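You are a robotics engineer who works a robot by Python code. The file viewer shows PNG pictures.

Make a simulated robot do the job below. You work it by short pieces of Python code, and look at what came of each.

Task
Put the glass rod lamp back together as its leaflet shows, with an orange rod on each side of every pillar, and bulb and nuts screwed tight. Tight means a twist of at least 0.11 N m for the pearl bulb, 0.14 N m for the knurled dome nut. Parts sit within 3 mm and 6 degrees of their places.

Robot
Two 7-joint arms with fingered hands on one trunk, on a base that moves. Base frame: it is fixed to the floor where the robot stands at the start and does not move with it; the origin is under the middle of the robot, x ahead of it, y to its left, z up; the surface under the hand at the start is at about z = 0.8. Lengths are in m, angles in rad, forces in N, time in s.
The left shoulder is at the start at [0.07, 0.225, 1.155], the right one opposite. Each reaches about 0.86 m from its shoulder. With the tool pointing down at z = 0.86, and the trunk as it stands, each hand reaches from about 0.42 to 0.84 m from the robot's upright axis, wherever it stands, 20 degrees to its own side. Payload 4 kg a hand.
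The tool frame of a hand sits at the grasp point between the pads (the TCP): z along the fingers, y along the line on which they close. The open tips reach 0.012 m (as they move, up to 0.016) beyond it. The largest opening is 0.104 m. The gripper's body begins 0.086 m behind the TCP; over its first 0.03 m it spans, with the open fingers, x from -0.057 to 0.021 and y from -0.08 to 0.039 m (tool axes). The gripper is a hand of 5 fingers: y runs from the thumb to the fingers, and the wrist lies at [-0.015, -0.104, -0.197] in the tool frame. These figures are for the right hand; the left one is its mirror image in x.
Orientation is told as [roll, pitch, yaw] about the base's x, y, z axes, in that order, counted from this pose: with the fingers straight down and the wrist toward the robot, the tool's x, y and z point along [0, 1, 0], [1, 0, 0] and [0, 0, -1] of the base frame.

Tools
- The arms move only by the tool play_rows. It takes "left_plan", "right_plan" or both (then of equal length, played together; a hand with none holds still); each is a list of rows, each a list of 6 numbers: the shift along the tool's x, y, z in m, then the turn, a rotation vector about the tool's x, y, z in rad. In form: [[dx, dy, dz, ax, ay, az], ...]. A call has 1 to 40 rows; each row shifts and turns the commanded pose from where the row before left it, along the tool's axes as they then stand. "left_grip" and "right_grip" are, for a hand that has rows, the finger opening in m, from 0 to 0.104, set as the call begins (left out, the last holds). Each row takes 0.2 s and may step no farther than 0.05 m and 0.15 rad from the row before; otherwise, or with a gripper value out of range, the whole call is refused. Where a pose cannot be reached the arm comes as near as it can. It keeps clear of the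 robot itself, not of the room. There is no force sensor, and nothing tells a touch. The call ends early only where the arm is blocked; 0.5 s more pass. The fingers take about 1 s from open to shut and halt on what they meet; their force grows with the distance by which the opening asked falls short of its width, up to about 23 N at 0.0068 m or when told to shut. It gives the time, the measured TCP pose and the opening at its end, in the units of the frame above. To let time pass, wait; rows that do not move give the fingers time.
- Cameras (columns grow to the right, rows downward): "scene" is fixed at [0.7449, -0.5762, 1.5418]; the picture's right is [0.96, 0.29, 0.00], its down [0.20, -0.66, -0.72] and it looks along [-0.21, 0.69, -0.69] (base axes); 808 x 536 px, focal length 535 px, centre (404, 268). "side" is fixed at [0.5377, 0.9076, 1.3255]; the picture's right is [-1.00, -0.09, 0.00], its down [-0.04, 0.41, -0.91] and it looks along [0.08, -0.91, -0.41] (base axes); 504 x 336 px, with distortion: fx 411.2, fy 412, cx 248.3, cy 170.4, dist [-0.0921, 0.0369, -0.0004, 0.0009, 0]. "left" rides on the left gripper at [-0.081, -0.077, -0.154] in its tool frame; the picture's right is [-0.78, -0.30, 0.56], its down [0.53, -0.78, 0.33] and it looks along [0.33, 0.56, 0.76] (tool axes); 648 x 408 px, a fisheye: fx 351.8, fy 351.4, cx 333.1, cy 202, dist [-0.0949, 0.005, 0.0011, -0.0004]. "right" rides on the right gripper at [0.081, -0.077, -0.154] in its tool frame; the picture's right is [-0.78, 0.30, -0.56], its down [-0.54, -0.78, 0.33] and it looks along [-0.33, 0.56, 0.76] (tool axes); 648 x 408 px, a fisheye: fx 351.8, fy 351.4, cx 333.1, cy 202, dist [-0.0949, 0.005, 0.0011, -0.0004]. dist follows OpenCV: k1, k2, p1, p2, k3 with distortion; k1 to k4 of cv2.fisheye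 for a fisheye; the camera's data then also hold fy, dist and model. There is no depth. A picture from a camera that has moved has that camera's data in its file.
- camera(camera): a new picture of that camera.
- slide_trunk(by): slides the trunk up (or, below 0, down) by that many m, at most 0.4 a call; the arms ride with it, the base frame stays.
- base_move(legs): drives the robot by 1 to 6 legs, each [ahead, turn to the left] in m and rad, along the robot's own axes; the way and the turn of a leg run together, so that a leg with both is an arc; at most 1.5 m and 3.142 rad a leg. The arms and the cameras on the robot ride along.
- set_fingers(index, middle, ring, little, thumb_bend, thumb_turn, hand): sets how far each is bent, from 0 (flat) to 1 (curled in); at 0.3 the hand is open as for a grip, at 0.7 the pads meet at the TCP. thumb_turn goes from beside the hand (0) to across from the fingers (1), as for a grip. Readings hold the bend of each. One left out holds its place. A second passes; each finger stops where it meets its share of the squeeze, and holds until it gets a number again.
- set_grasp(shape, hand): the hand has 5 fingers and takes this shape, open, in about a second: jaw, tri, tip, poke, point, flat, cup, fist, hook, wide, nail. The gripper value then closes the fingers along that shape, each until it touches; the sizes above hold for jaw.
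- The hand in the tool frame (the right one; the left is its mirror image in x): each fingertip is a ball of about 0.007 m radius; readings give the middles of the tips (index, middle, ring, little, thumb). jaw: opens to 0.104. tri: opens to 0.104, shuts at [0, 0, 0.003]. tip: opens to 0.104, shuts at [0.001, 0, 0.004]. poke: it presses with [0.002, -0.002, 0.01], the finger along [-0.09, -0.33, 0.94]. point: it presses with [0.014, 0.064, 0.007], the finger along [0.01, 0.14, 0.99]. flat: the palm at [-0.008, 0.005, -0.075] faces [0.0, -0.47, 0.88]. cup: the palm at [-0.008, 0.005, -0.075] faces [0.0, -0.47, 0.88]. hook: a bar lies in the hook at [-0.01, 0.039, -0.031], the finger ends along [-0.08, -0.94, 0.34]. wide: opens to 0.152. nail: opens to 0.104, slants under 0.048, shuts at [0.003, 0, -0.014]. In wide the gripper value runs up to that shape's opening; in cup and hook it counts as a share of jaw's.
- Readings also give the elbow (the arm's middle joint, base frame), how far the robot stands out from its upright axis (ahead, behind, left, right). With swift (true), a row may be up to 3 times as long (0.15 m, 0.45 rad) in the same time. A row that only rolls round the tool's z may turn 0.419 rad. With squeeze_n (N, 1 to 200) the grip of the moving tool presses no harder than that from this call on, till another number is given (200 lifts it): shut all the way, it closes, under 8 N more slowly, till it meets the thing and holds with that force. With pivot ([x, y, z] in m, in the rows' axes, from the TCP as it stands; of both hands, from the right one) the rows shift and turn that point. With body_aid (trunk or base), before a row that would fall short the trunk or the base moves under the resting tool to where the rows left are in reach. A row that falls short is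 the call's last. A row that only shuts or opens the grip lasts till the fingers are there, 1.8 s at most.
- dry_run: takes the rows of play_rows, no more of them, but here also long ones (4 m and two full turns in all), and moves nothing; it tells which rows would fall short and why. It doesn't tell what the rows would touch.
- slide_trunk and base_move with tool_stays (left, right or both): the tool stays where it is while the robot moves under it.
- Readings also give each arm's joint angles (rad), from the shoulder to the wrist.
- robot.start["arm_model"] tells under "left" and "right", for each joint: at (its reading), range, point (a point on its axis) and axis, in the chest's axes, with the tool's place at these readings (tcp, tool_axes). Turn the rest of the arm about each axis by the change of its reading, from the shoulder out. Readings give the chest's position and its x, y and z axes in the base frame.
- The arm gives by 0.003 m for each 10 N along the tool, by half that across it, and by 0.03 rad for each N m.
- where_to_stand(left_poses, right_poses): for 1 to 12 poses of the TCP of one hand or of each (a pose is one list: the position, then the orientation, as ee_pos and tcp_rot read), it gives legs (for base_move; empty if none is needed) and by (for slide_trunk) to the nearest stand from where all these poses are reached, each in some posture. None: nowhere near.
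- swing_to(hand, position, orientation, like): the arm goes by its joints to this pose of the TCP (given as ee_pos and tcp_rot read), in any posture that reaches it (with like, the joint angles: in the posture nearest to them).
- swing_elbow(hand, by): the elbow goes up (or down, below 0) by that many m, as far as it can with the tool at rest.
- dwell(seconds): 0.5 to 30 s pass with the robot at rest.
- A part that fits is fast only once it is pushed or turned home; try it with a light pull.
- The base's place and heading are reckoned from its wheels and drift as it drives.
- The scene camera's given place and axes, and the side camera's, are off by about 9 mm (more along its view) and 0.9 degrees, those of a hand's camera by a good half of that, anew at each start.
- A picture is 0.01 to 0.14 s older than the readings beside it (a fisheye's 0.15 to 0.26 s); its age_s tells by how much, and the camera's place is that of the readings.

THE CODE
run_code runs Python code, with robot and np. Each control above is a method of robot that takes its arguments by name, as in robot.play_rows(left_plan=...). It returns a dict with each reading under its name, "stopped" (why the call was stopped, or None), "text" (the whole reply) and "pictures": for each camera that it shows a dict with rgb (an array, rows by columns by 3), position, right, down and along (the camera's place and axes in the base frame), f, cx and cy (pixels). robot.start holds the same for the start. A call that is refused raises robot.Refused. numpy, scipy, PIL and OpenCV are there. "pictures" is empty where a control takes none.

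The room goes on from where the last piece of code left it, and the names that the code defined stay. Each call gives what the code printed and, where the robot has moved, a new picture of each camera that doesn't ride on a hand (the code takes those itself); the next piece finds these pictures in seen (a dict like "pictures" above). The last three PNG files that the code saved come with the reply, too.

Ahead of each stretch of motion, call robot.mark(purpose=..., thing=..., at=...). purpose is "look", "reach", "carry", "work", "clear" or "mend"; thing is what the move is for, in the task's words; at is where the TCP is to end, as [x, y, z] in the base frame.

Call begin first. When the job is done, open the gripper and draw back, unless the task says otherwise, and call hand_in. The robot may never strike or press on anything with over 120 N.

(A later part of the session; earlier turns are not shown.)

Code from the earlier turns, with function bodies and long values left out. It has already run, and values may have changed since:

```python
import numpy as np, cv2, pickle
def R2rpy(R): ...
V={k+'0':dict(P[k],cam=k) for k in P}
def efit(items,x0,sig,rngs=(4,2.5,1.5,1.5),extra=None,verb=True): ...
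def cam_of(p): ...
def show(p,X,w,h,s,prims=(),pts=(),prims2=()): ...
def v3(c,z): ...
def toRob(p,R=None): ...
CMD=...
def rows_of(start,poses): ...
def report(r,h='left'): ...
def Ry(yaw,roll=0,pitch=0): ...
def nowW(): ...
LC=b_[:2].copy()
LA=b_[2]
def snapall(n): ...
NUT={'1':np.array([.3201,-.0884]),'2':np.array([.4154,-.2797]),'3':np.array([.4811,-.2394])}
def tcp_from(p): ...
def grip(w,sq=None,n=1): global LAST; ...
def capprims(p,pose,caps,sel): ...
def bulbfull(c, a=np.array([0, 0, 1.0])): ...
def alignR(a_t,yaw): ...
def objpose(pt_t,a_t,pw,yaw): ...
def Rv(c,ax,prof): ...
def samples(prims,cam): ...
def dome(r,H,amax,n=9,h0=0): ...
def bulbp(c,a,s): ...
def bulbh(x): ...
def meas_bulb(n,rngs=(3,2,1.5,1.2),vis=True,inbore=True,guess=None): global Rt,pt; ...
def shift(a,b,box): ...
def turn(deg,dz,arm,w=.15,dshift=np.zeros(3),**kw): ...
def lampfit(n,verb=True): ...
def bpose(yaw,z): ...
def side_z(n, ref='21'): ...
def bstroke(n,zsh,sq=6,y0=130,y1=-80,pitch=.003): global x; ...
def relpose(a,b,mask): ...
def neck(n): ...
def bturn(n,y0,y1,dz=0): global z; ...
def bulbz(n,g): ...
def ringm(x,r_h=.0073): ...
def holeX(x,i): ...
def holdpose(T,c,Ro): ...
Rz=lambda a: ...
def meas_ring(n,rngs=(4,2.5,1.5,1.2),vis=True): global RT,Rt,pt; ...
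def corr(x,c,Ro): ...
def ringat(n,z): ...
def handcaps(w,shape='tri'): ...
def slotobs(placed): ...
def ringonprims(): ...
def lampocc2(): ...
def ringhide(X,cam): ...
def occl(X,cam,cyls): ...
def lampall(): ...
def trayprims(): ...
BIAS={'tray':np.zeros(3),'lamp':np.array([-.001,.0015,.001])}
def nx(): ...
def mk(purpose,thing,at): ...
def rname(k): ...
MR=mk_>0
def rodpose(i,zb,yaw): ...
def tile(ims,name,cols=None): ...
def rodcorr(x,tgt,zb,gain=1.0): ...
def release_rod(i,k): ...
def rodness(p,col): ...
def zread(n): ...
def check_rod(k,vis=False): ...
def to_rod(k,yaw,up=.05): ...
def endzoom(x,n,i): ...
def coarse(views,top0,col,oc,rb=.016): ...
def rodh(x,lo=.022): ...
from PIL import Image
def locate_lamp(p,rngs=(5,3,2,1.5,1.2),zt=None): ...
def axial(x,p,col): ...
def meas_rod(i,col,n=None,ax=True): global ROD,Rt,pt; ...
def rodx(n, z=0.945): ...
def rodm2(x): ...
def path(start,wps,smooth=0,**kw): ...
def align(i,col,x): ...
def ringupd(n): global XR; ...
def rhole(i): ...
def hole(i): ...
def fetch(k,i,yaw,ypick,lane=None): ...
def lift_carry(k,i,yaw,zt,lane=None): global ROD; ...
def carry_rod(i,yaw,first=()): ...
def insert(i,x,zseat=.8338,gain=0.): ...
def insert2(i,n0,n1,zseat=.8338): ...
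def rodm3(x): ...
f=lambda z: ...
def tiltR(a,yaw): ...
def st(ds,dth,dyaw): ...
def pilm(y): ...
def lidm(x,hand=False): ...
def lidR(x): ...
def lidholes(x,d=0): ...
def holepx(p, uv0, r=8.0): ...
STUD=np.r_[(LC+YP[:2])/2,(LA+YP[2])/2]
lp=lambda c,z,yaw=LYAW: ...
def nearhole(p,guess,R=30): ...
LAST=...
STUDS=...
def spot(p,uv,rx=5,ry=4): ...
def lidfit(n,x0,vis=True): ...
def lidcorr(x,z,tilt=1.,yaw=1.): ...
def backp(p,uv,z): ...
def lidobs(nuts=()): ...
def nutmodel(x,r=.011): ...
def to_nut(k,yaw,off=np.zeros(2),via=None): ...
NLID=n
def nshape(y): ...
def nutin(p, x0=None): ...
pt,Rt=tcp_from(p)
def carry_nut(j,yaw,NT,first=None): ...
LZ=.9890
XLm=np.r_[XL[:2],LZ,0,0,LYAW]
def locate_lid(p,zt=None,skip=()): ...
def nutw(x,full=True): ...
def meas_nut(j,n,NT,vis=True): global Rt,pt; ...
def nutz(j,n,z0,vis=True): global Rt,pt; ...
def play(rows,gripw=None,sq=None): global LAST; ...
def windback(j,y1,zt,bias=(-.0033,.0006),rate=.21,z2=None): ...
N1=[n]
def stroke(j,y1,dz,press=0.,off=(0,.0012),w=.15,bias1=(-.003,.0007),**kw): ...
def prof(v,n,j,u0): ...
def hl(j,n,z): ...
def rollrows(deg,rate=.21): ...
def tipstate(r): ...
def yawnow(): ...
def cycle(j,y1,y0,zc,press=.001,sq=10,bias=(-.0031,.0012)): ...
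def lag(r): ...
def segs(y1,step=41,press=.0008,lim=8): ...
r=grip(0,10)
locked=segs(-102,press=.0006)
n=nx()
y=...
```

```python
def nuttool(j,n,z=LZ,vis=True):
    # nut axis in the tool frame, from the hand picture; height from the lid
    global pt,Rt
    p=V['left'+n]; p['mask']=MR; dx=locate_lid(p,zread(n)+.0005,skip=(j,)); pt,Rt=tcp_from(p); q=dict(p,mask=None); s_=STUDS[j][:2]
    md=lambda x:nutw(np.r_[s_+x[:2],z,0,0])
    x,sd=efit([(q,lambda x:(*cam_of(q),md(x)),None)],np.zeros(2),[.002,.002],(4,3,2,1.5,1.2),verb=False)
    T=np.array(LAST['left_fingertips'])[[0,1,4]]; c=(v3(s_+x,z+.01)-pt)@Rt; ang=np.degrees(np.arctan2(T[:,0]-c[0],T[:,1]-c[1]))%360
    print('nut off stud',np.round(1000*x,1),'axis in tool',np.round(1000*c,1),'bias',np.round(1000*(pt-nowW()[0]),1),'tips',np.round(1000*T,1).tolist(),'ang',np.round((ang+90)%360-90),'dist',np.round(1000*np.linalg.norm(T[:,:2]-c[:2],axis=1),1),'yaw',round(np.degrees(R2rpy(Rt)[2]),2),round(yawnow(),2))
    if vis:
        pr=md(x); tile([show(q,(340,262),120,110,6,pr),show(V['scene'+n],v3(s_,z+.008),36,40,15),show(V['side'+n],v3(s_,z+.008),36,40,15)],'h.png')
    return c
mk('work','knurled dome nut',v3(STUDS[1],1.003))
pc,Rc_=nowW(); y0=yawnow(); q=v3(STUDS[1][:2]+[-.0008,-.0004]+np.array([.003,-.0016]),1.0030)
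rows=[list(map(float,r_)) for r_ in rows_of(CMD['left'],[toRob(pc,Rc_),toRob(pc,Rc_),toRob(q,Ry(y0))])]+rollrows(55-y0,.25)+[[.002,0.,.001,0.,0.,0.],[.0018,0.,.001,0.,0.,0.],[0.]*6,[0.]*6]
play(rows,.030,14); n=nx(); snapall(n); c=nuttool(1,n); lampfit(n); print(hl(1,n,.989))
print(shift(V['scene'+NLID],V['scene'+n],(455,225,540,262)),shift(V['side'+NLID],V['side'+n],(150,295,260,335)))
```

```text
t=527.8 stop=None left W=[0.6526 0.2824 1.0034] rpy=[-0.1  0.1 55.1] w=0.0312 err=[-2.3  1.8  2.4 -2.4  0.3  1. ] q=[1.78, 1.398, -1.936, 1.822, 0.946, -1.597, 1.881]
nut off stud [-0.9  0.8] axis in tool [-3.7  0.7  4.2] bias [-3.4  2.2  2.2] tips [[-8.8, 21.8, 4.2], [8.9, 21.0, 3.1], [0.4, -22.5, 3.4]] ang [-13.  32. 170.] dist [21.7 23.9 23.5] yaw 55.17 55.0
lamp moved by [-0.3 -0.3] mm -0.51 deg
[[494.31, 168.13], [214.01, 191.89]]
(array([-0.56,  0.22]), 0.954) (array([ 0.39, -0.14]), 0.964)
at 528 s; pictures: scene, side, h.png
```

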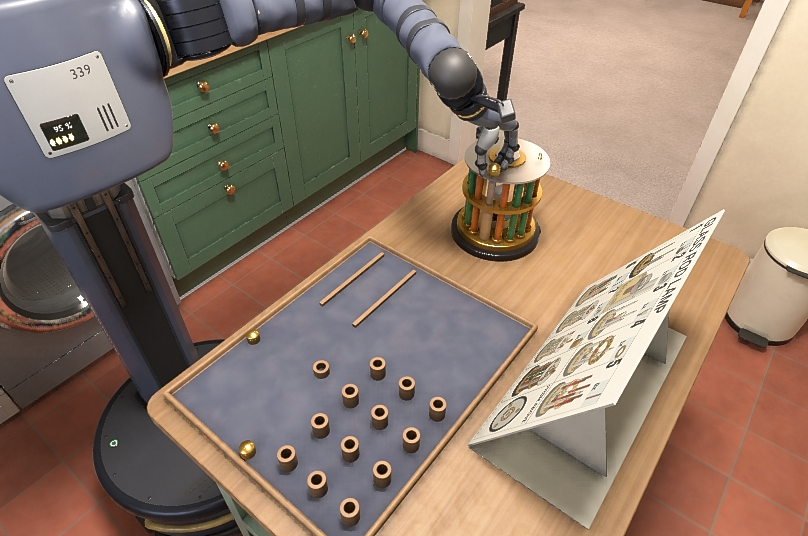

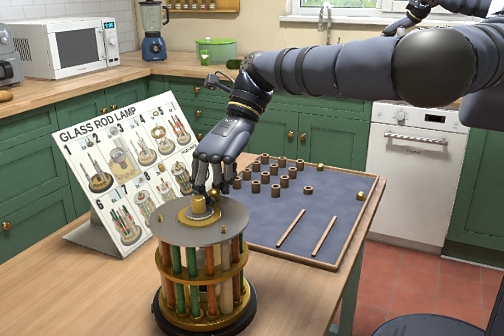

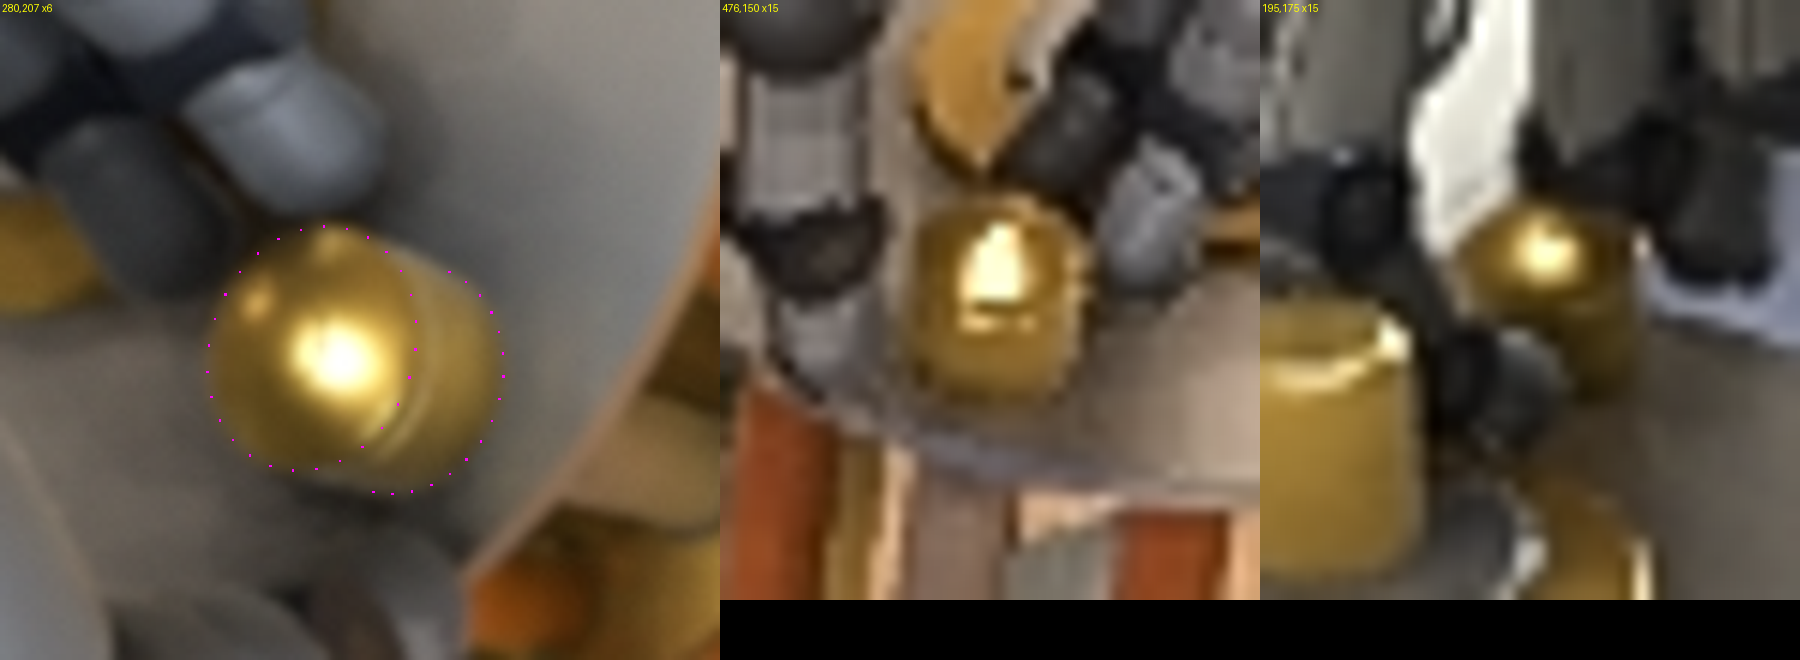

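```python
import inspect
print(LAST['text'])
print(STUDS, NUT, BIAS, LC, LA, XLm)
n=nx(); snapall(n); nuttool(1,n); lampfit(n)
```

```text
clock: 527.8
left_ee_pos: [0.6586, 0.2762, 0.9997]
left_tcp_rot: [-0.001, 0.002, 0.955]
left_gripper_width: 0.0312
left_shape: tri
left_bend: [0.58, 0.6, 0.95, 0.96, 0.57, 1.0]
left_fingertips: [[-0.0088, 0.0218, 0.0042], [0.0089, 0.021, 0.0031], [0.025, -0.0068, -0.0551], [0.0368, -0.0081, -0.0618], [0.0004, -0.0225, 0.0034]]
left_joint angles: [1.78, 1.398, -1.936, 1.822, 0.946, -1.597, 1.881]
left_elbow: [0.3739, 0.4247, 1.2462]
right_ee_pos: [0.1657, -0.57, 1.1196]
right_tcp_rot: [0.0, 0.007, -0.708]
right_gripper_width: 0.1038
right_shape: jaw
right_bend: [0.3, 0.3, 0.3, 0.3, 0.3, 0.97]
right_fingertips: [[0.0051, 0.0583, 0.002], [-0.0109, 0.0591, 0.0041], [-0.027, 0.0594, -0.0001], [-0.0428, 0.0573, -0.0187], [0.0009, -0.0598, 0.0013]]
right_joint angles: [1.271, 1.785, -1.016, 2.241, 1.351, -1.258, 0.768]
right_elbow: [-0.2287, -0.5, 1.2613]
left joints allow a turn about the tool's z of: [4.189, -1.571]
trunk travel left (down, up): [-0.73, 0.21]
robot x, y, heading: [-0.0017, -0.0012, -0.471]
stands out: [0.494, 0.27, 0.612, 0.621]
chest position: [0.0014, -0.0012, 1.2378]
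chest axes: [[0.8936, -0.4488, 0.0001], [0.4488, 0.8936, 0.0002], [-0.0002, -0.0001, 1.0]]
[[0.6228 0.3863 1.001 ]
 [0.6558 0.2804 1.001 ]
 [0.731  0.362  1.001 ]] {'1': array([ 0.3201, -0.0884]), '2': array([ 0.4158, -0.2784]), '3': array([ 0.4819, -0.2389])} {'tray': array([-0.0014, -0.0004,  0.001 ]), 'lamp': array([-0.002 ,  0.001 ,  0.0015])} [0.6699 0.3427] -1.7910229286159933 [0.6699 0.3425 0.989  0.     0.     2.397 ]
nut off stud [-0.8  0.9] axis in tool [-3.8  0.6  4.1] bias [-3.4  2.3  2.1] tips [[-8.8, 21.8, 4.2], [8.9, 21.0, 3.1], [0.4, -22.5, 3.4]] ang [-13.  32. 170.] dist [21.7 24.  23.5] yaw 55.18 55.0
lamp moved by [-0.3 -0.3] mm -0.52 deg
at 528 s; pictures: h.png
```

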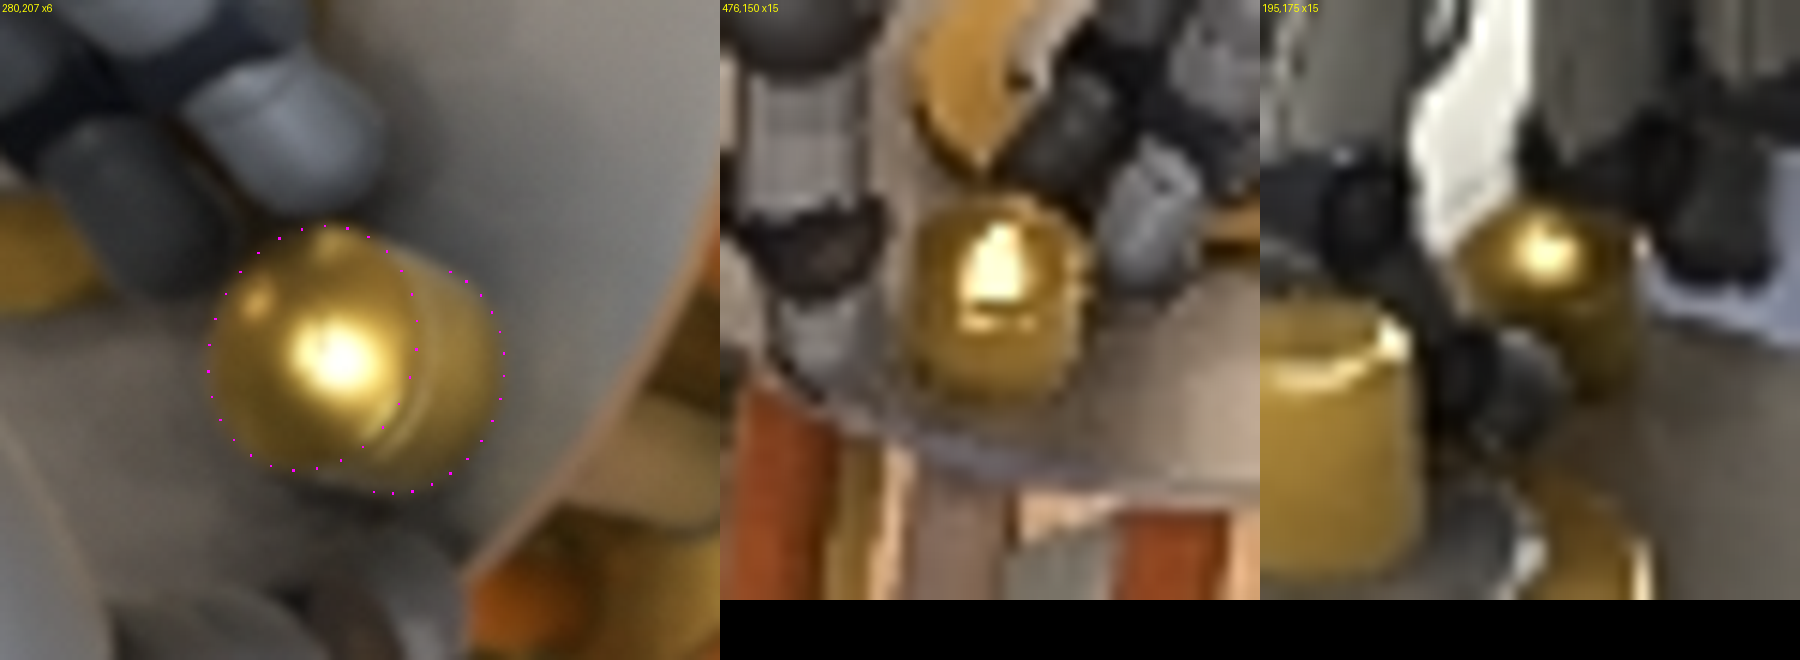

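```python
mk('work','knurled dome nut',nowW()[0])
r=robot.set_fingers(index=.75,thumb_bend=.75,hand='left'); LAST=r; report(r); print(r['left_bend'],tipstate(r)); print(r['text'][:300])
n=nx(); snapall(n); nuttool(1,n); lampfit(n)
```

```text
t=528.9 stop=None left W=[0.6507 0.2811 1.004 ] rpy=[-0.1 -0.  54.9] w=0.0161 err=[-4.2  0.5  3.  -0.5 -2.2 -1. ] q=[1.78, 1.396, -1.936, 1.822, 0.948, -1.597, 1.883]
[0.64, 0.59, 0.95, 0.96, 0.67, 1.0] [[-7.3, 17.9, 2.4], [7.3, 21.6, 4.5], [1.8, -13.1, 2.5]]
clock: 528.9
left_ee_pos: [0.6567, 0.2749, 1.0003]
left_tcp_rot: [-0.002, -0.001, 0.953]
left_gripper_width: 0.0161
left_shape: fingers
left_bend: [0.64, 0.59, 0.95, 0.96, 0.67, 1.0]
left_fingertips: [[-0.0073, 0.0179, 0.0024], [0.0073, 0.0216, 0.0045], [0.025, -0.0068, -0.0551], [0.0368, -0.0081, -
nut off stud [-1.1  0.6] axis in tool [-2.6  2.   4.5] bias [-3.4  0.3  2.5] tips [[-7.3, 17.9, 2.4], [7.3, 21.6, 4.5], [1.8, -13.1, 2.5]] ang [-17.  27. 164.] dist [16.6 21.9 15.7] yaw 54.96 55.0
lamp moved by [-0.3 -0.3] mm -0.48 deg
at 529 s; pictures: scene, side, h.png
```

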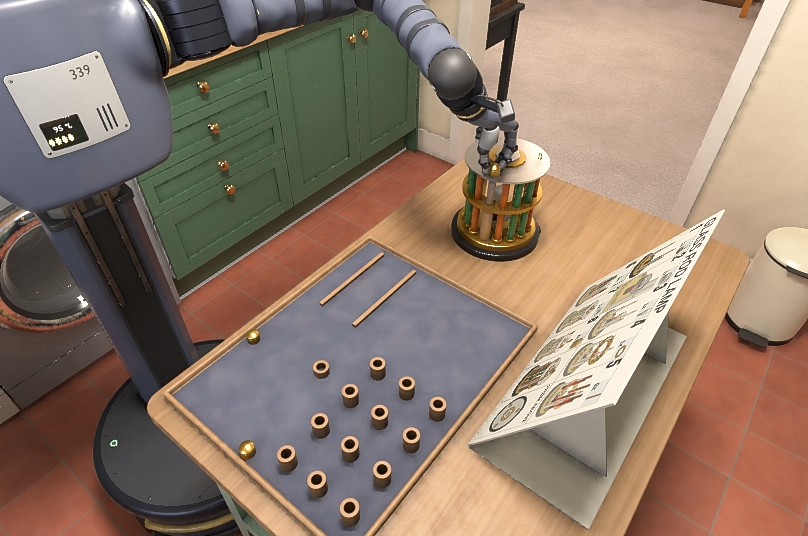

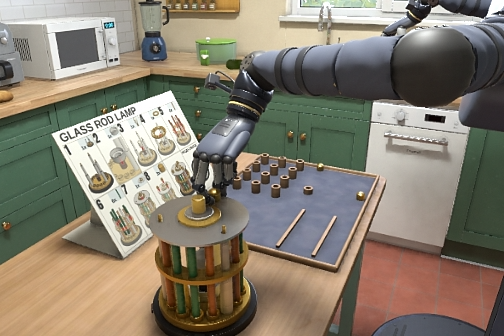

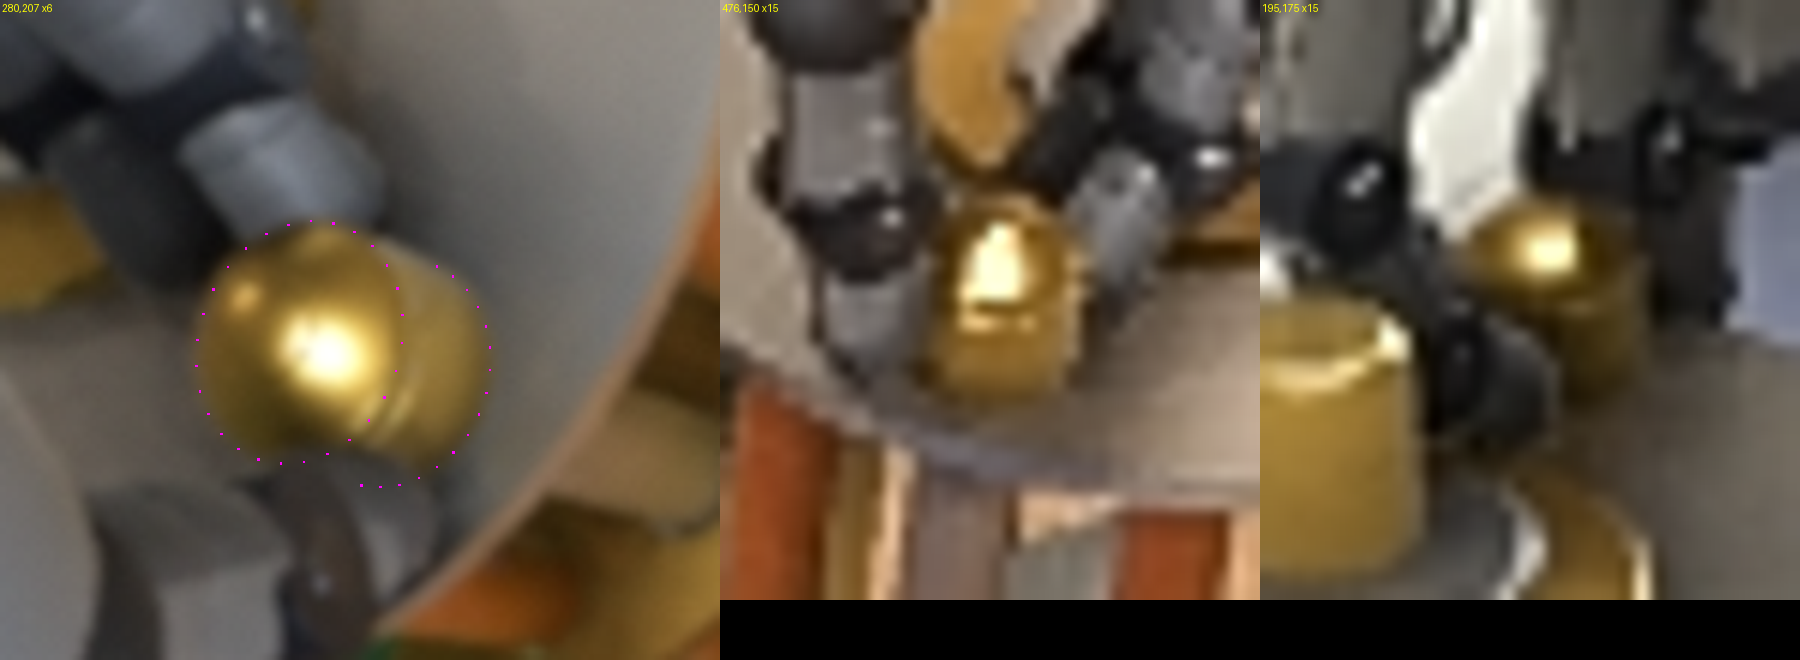

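```python
r=stroke(1,35,0,off=(-.003,.0018),bias1=None,w=.11,sq=18,tail=1); print(r['left_bend'],tipstate(r),r['left_shape'])
n=nx(); snapall(n); nuttool(1,n); lampfit(n)
```

```text
t=530.2 stop=None left W=[0.6504 0.2821 1.0036] rpy=[ 0.2  0.2 35.3] w=0.0155 err=[-4.8  0.3  2.6  1.4  4.7  5. ] q=[1.775, 1.513, -1.913, 1.894, 0.888, -1.396, 1.559]
[0.64, 0.59, 0.95, 0.96, 0.67, 1.0] [[-7.3, 17.9, 2.4], [7.8, 22.0, 2.5], [-0.6, -13.2, 3.7]] fingers
nut off stud [-2.5  1.5] axis in tool [-2.4  2.8  4.3] bias [-5.5  0.5  2.3] tips [[-7.3, 17.9, 2.4], [7.8, 22.0, 2.5], [-0.6, -13.2, 3.7]] ang [-18.  28. 173.] dist [15.8 21.7 16.1] yaw 35.4 35.0
lamp moved by [-0.4 -0.3] mm -0.53 deg
at 530 s; pictures: scene, side, h.png
```

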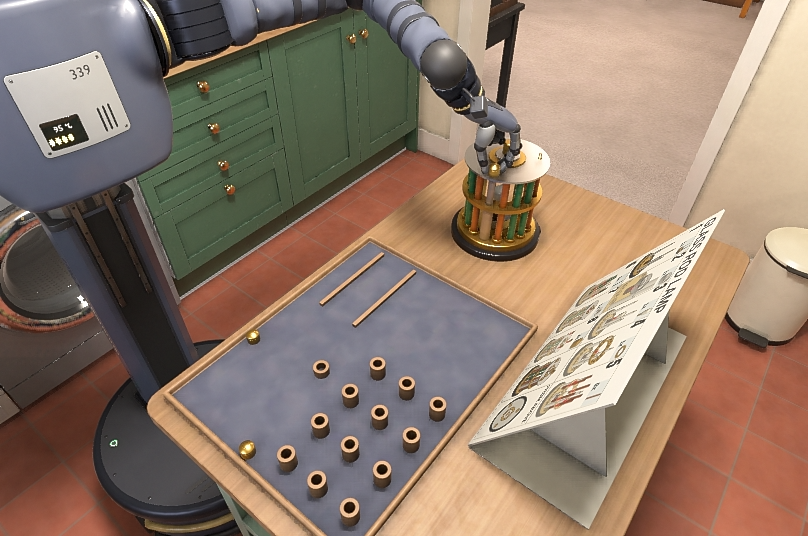

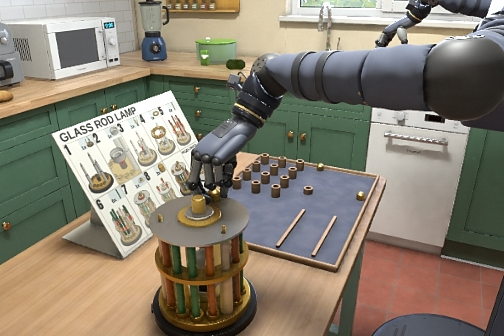

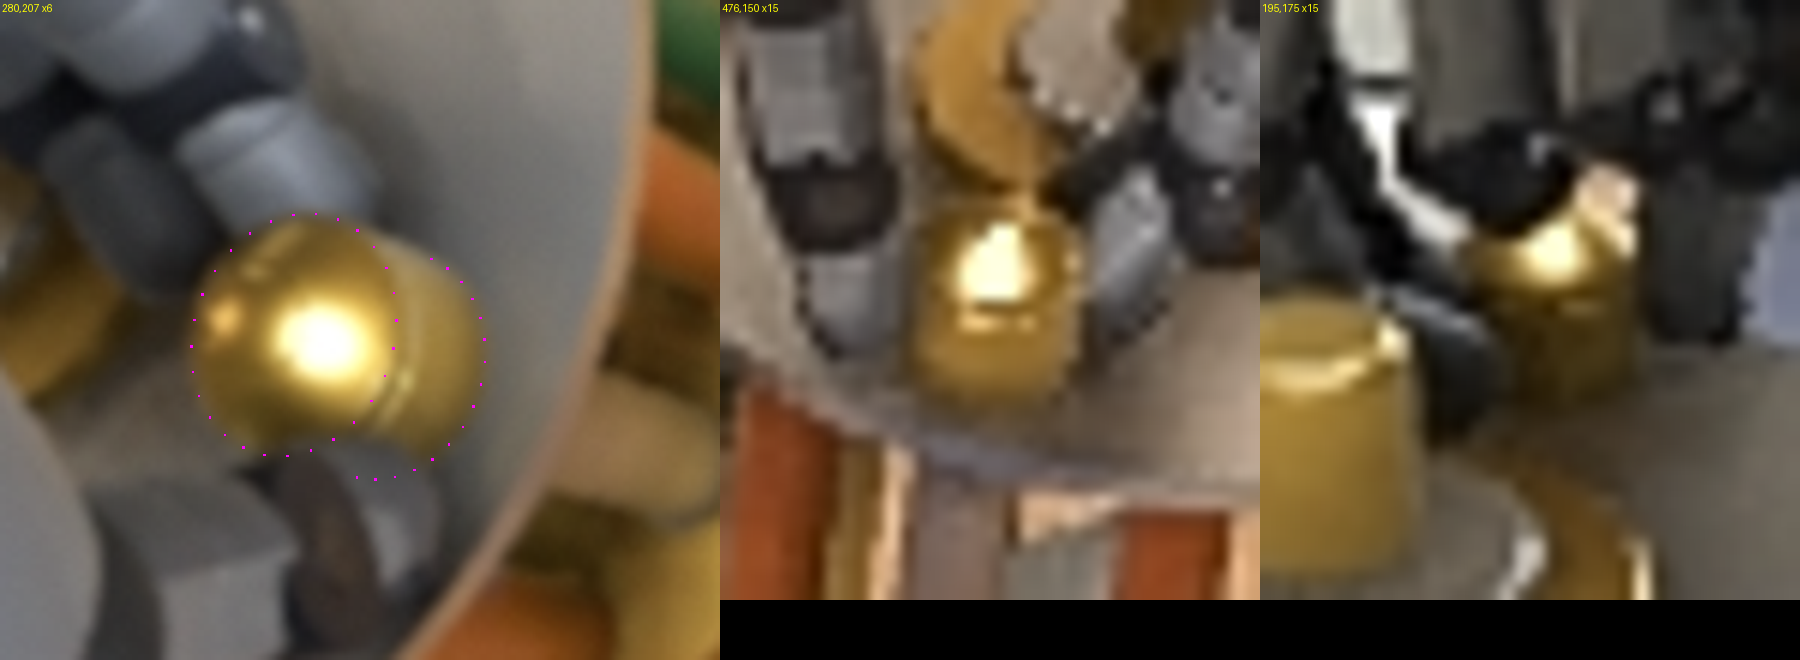

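```python
r=stroke(1,15,0,off=(-.0025,.002),bias1=None,w=.11,tail=1); print(r['left_bend'],tipstate(r),r['left_shape'])
n=nx(); snapall(n); nuttool(1,n); lampfit(n)
```

```text
t=531.6 stop=None left W=[0.6535 0.2815 1.0033] rpy=[-0.1  0.1 14.9] w=0.0156 err=[-2.2 -1.3  2.3 -2.4  0.4 -1.9] q=[1.758, 1.614, -1.881, 1.906, 0.93, -1.15, 1.178]
[0.63, 0.58, 0.95, 0.96, 0.67, 1.0] [[-7.3, 17.9, 2.4], [8.0, 24.1, 3.8], [-2.0, -12.9, 4.1]] fingers
nut off stud [-3.1  0.3] axis in tool [-2.   3.   4.6] bias [-6.4 -0.8  2.6] tips [[-7.3, 17.9, 2.4], [8.0, 24.1, 3.8], [-2.0, -12.9, 4.1]] ang [-19.  25. 180.] dist [15.8 23.4 15.9] yaw 15.0 15.0
lamp moved by [-0.4 -0.3] mm -0.55 deg
at 532 s; pictures: scene, side, h.png
```

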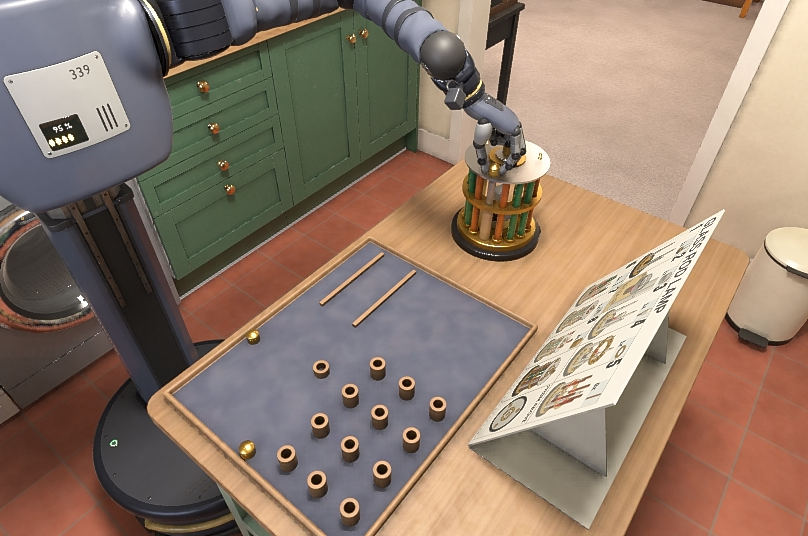

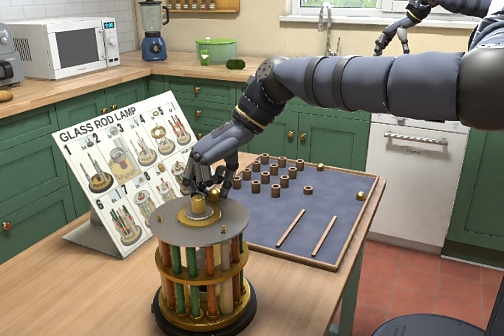

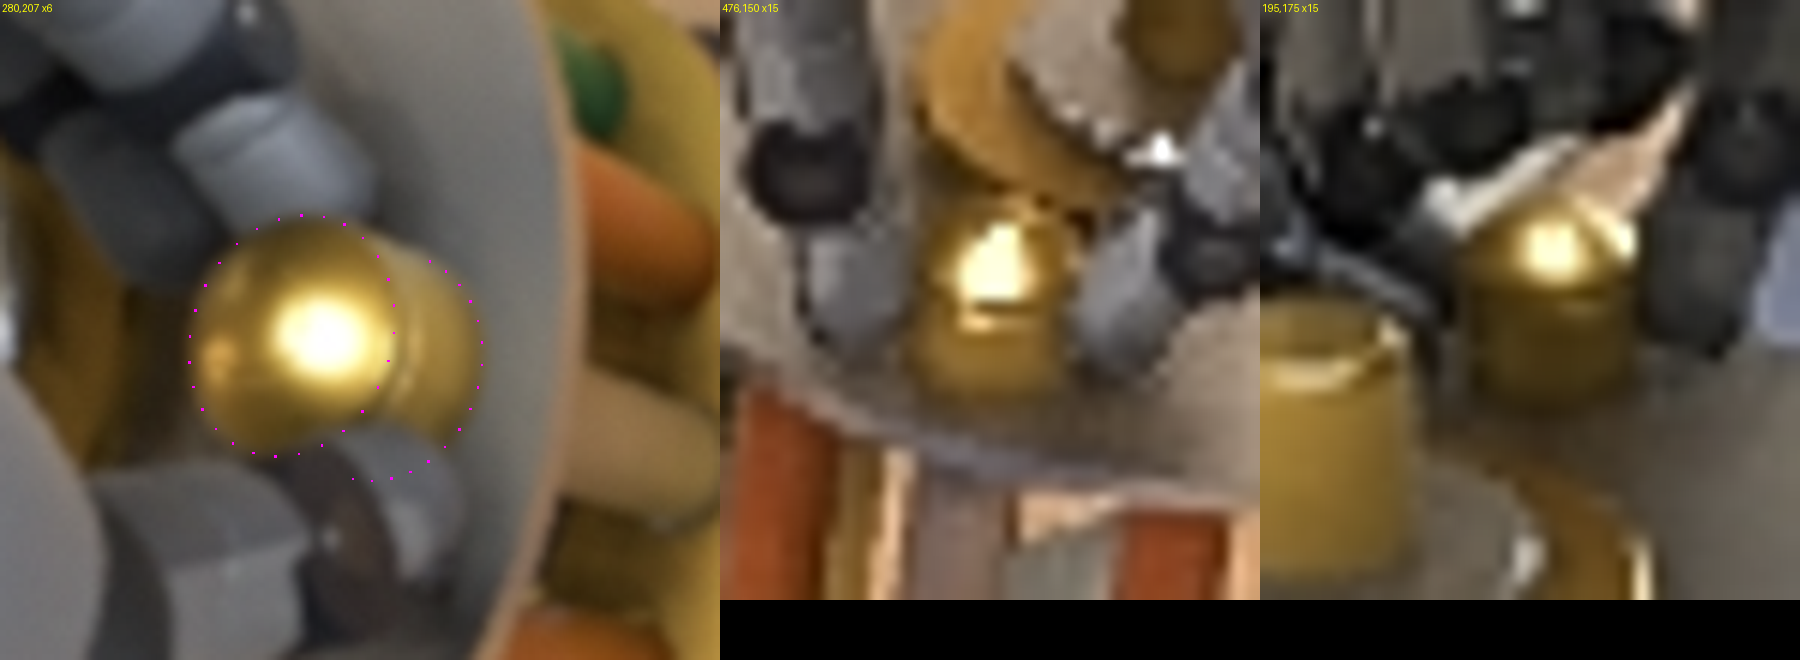

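```python
r=stroke(1,-5,0,off=(-.002,.0025),bias1=None,w=.11,tail=1); print(r['left_bend'],tipstate(r),r['left_shape'])
n=nx(); snapall(n); nuttool(1,n); lampfit(n)
```

```text
t=533.0 stop=None left W=[0.6527 0.2837 1.0021] rpy=[-0.3 -0.  -4.8] w=0.0155 err=[-3.6  0.   1.1 -5.2  0.4  3.2] q=[1.738, 1.682, -1.852, 1.852, 1.124, -0.93, 0.703]
[0.63, 0.58, 0.95, 0.96, 0.68, 1.0] [[-7.3, 17.9, 2.4], [8.0, 24.1, 3.8], [1.4, -11.9, 2.9]] fingers
nut off stud [-2.  1.] axis in tool [-2.4  3.5  3.8] bias [-5.7  0.4  1.8] tips [[-7.3, 17.9, 2.4], [8.0, 24.1, 3.8], [1.4, -11.9, 2.9]] ang [-19.  27. 166.] dist [15.2 23.1 15.8] yaw -4.7 -5.0
lamp moved by [-0.4 -0.3] mm -0.58 deg
at 533 s; pictures: scene, side, h.png
```

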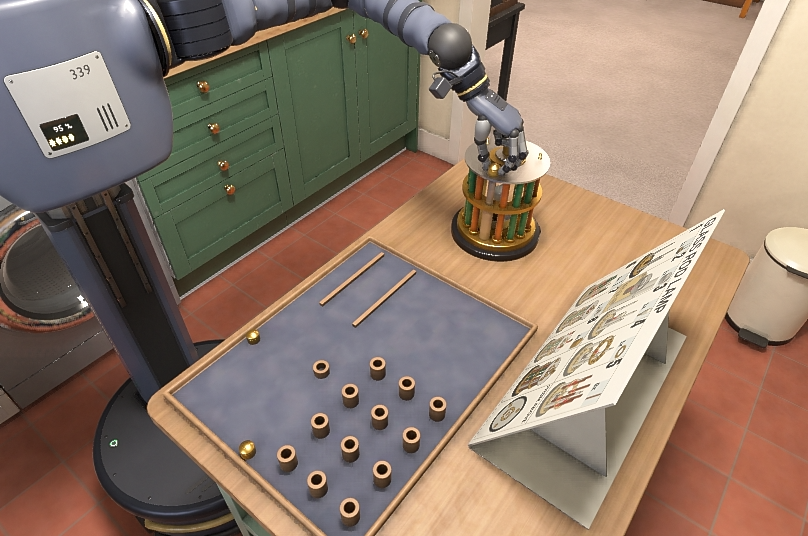

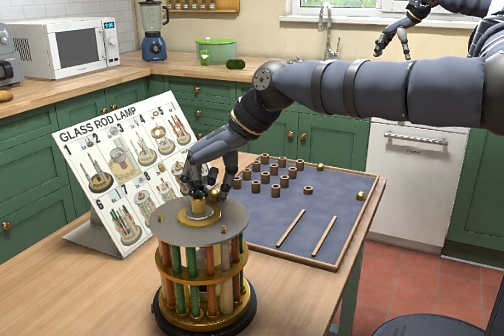

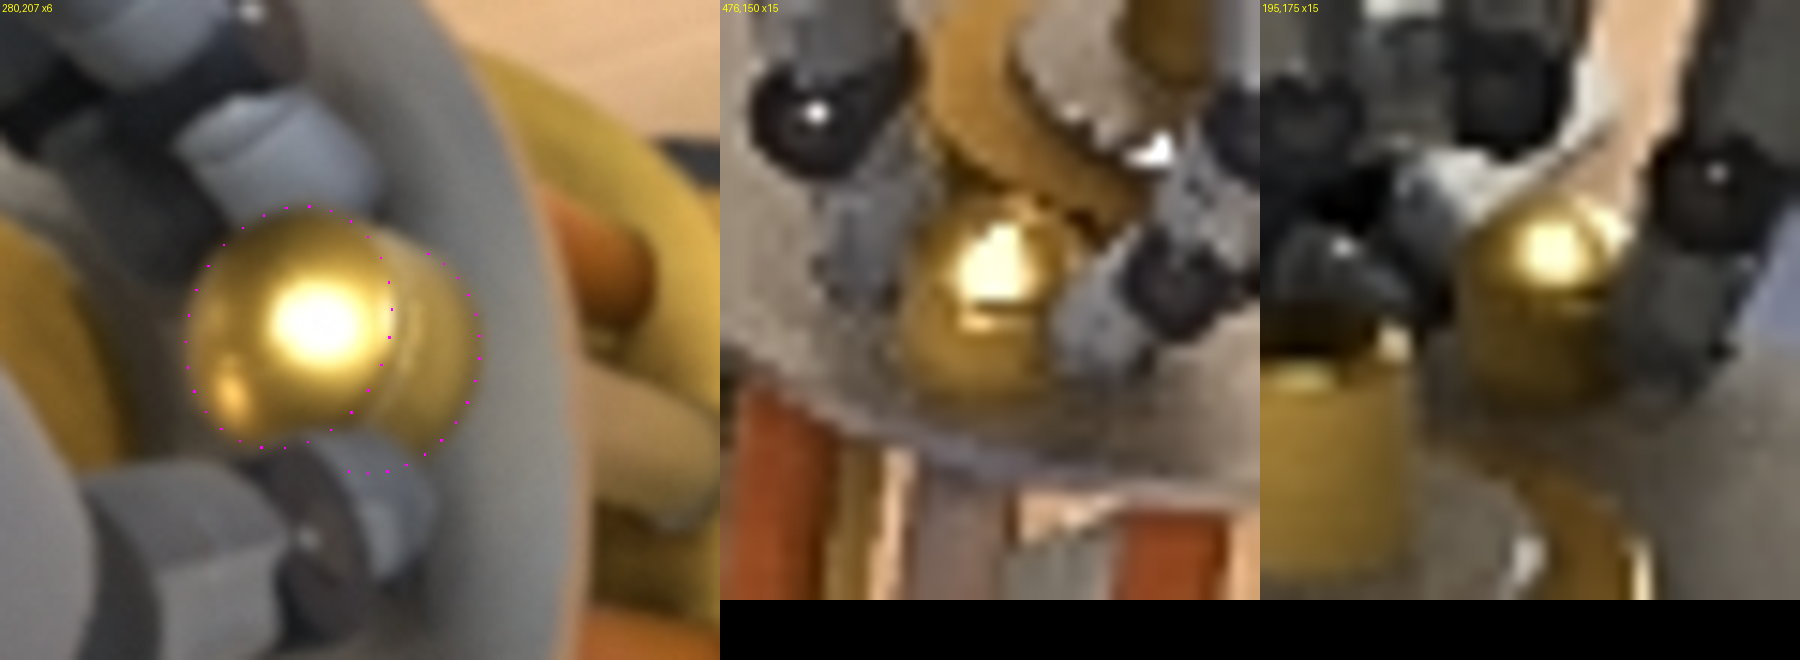

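```python
HIST=[n]
r=stroke(1,-25,0,off=(-.0024,.003),bias1=None,w=.11,sq=200,tail=1); print(r['left_bend'],tipstate(r),r['left_shape'])
n=nx(); snapall(n); nuttool(1,n); lampfit(n); HIST.append(n)
```

```text
t=534.5 stop=None left W=[0.6553 0.2885 1.0027] rpy=[ -0.3  -0.2 -24.9] w=0.0138 err=[-2.1  3.9  1.7 -6.  -0.6  2.2] q=[1.719, 1.691, -1.829, 1.733, 1.48, -0.817, 0.098]
[0.62, 0.58, 0.95, 0.96, 0.69, 1.0] [[-6.5, 18.4, 2.8], [8.0, 24.1, 3.8], [3.9, -8.5, 2.3]] fingers
nut off stud [-0.3 -0. ] axis in tool [-5.8  3.8  3.7] bias [-2.9  2.7  1.7] tips [[-6.5, 18.4, 2.8], [8.0, 24.1, 3.8], [3.9, -8.5, 2.3]] ang [ -3.  34. 142.] dist [14.6 24.6 15.6] yaw -24.66 -25.0
lamp moved by [-0.4 -0.3] mm -0.58 deg
at 534 s; pictures: scene, side, h.png
```

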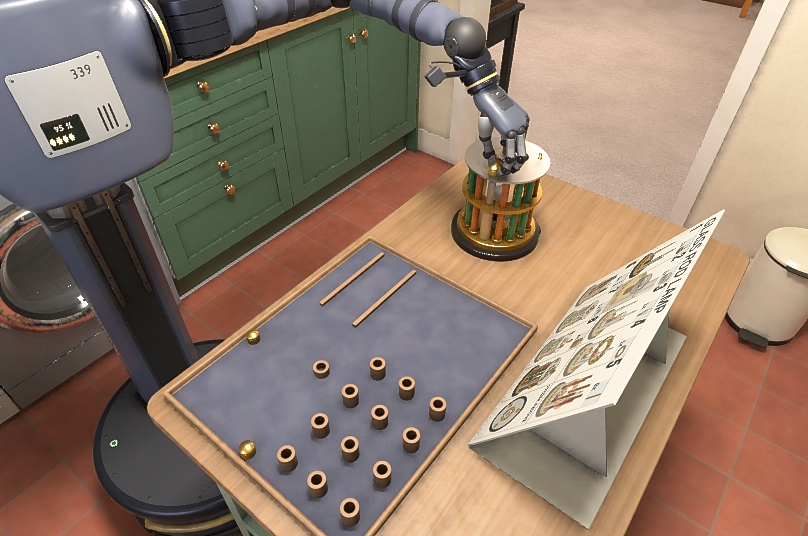

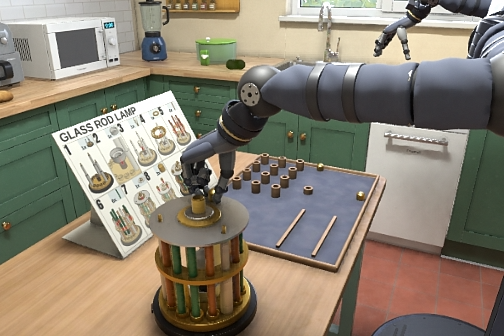

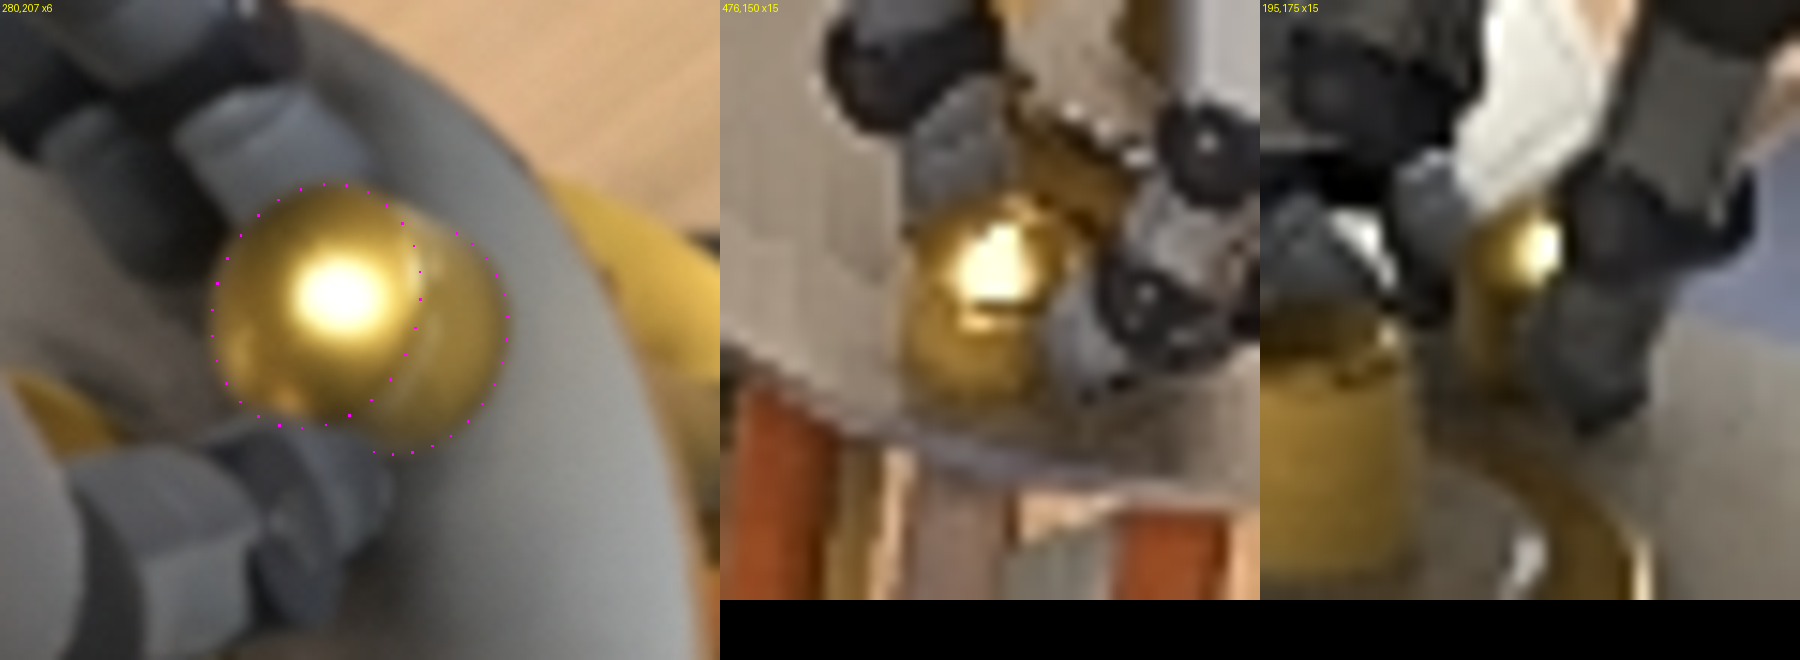

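```python
from PIL import Image
N5=int(''.join(c for c in n if c.isdigit())); print(n,N5)
ids=[k for k in V if k.startswith('left')][-7:]; print(ids)
ims=[]
for k in ids[1:]:
    a=V[k]['rgb'][222:302,300:380].astype(np.float32)
    g=a.mean(2); hp=g-cv2.GaussianBlur(g,(0,0),2.0)
    im=np.clip(128+hp*14,0,255).astype(np.uint8)
    ims.append(cv2.resize(im,None,fx=7,fy=7,interpolation=cv2.INTER_CUBIC))
Image.fromarray(np.vstack([np.hstack(ims[:3]),np.hstack(ims[3:6])])).save('a.png')
ims=[cv2.resize(V[k]['rgb'][130:400,200:470],None,fx=2.3,fy=2.3,interpolation=cv2.INTER_CUBIC) for k in ids[1:]]
Image.fromarray(np.vstack([np.hstack(ims[:3]),np.hstack(ims[3:6])])).save('b.png')
print(LAST['text'])
```

```text
155 155
['left149', 'left150', 'left151', 'left152', 'left153', 'left154', 'left155']
clock: 534.5
left_ee_pos: [0.6613, 0.2822, 0.999]
left_tcp_rot: [-0.005, -0.003, -0.44]
left_gripper_width: 0.0138
left_shape: fingers
left_bend: [0.62, 0.58, 0.95, 0.96, 0.69, 1.0]
left_fingertips: [[-0.0065, 0.0184, 0.0028], [0.008, 0.0241, 0.0038], [0.025, -0.0068, -0.0551], [0.0368, -0.0081, -0.0618], [0.0039, -0.0085, 0.0023]]
left_joint angles: [1.719, 1.691, -1.829, 1.733, 1.48, -0.817, 0.098]
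left_elbow: [0.2953, 0.4731, 1.2312]
right_ee_pos: [0.1672, -0.5693, 1.1203]
right_tcp_rot: [0.0, 0.007, -0.708]
right_gripper_width: 0.1038
right_shape: jaw
right_bend: [0.3, 0.3, 0.3, 0.3, 0.3, 0.97]
right_fingertips: [[0.0051, 0.0583, 0.002], [-0.0109, 0.0591, 0.0041], [-0.027, 0.0594, -0.0001], [-0.0428, 0.0573, -0.0187], [0.0009, -0.0598, 0.0013]]
right_joint angles: [1.271, 1.785, -1.016, 2.241, 1.351, -1.258, 0.768]
right_elbow: [-0.2287, -0.5, 1.2613]
left joints allow a turn about the tool's z of: [2.793, -2.967]
trunk travel left (down, up): [-0.733, 0.207]
robot x, y, heading: [-0.0017, -0.0012, -0.471]
stands out: [0.525, 0.27, 0.617, 0.62]
chest position: [-0.0006, -0.0003, 1.2378]
chest axes: [[0.8937, -0.4486, 0.0], [0.4486, 0.8937, -0.0002], [0.0001, 0.0002, 1.0]]
at 534 s; pictures: a.png, b.png
```

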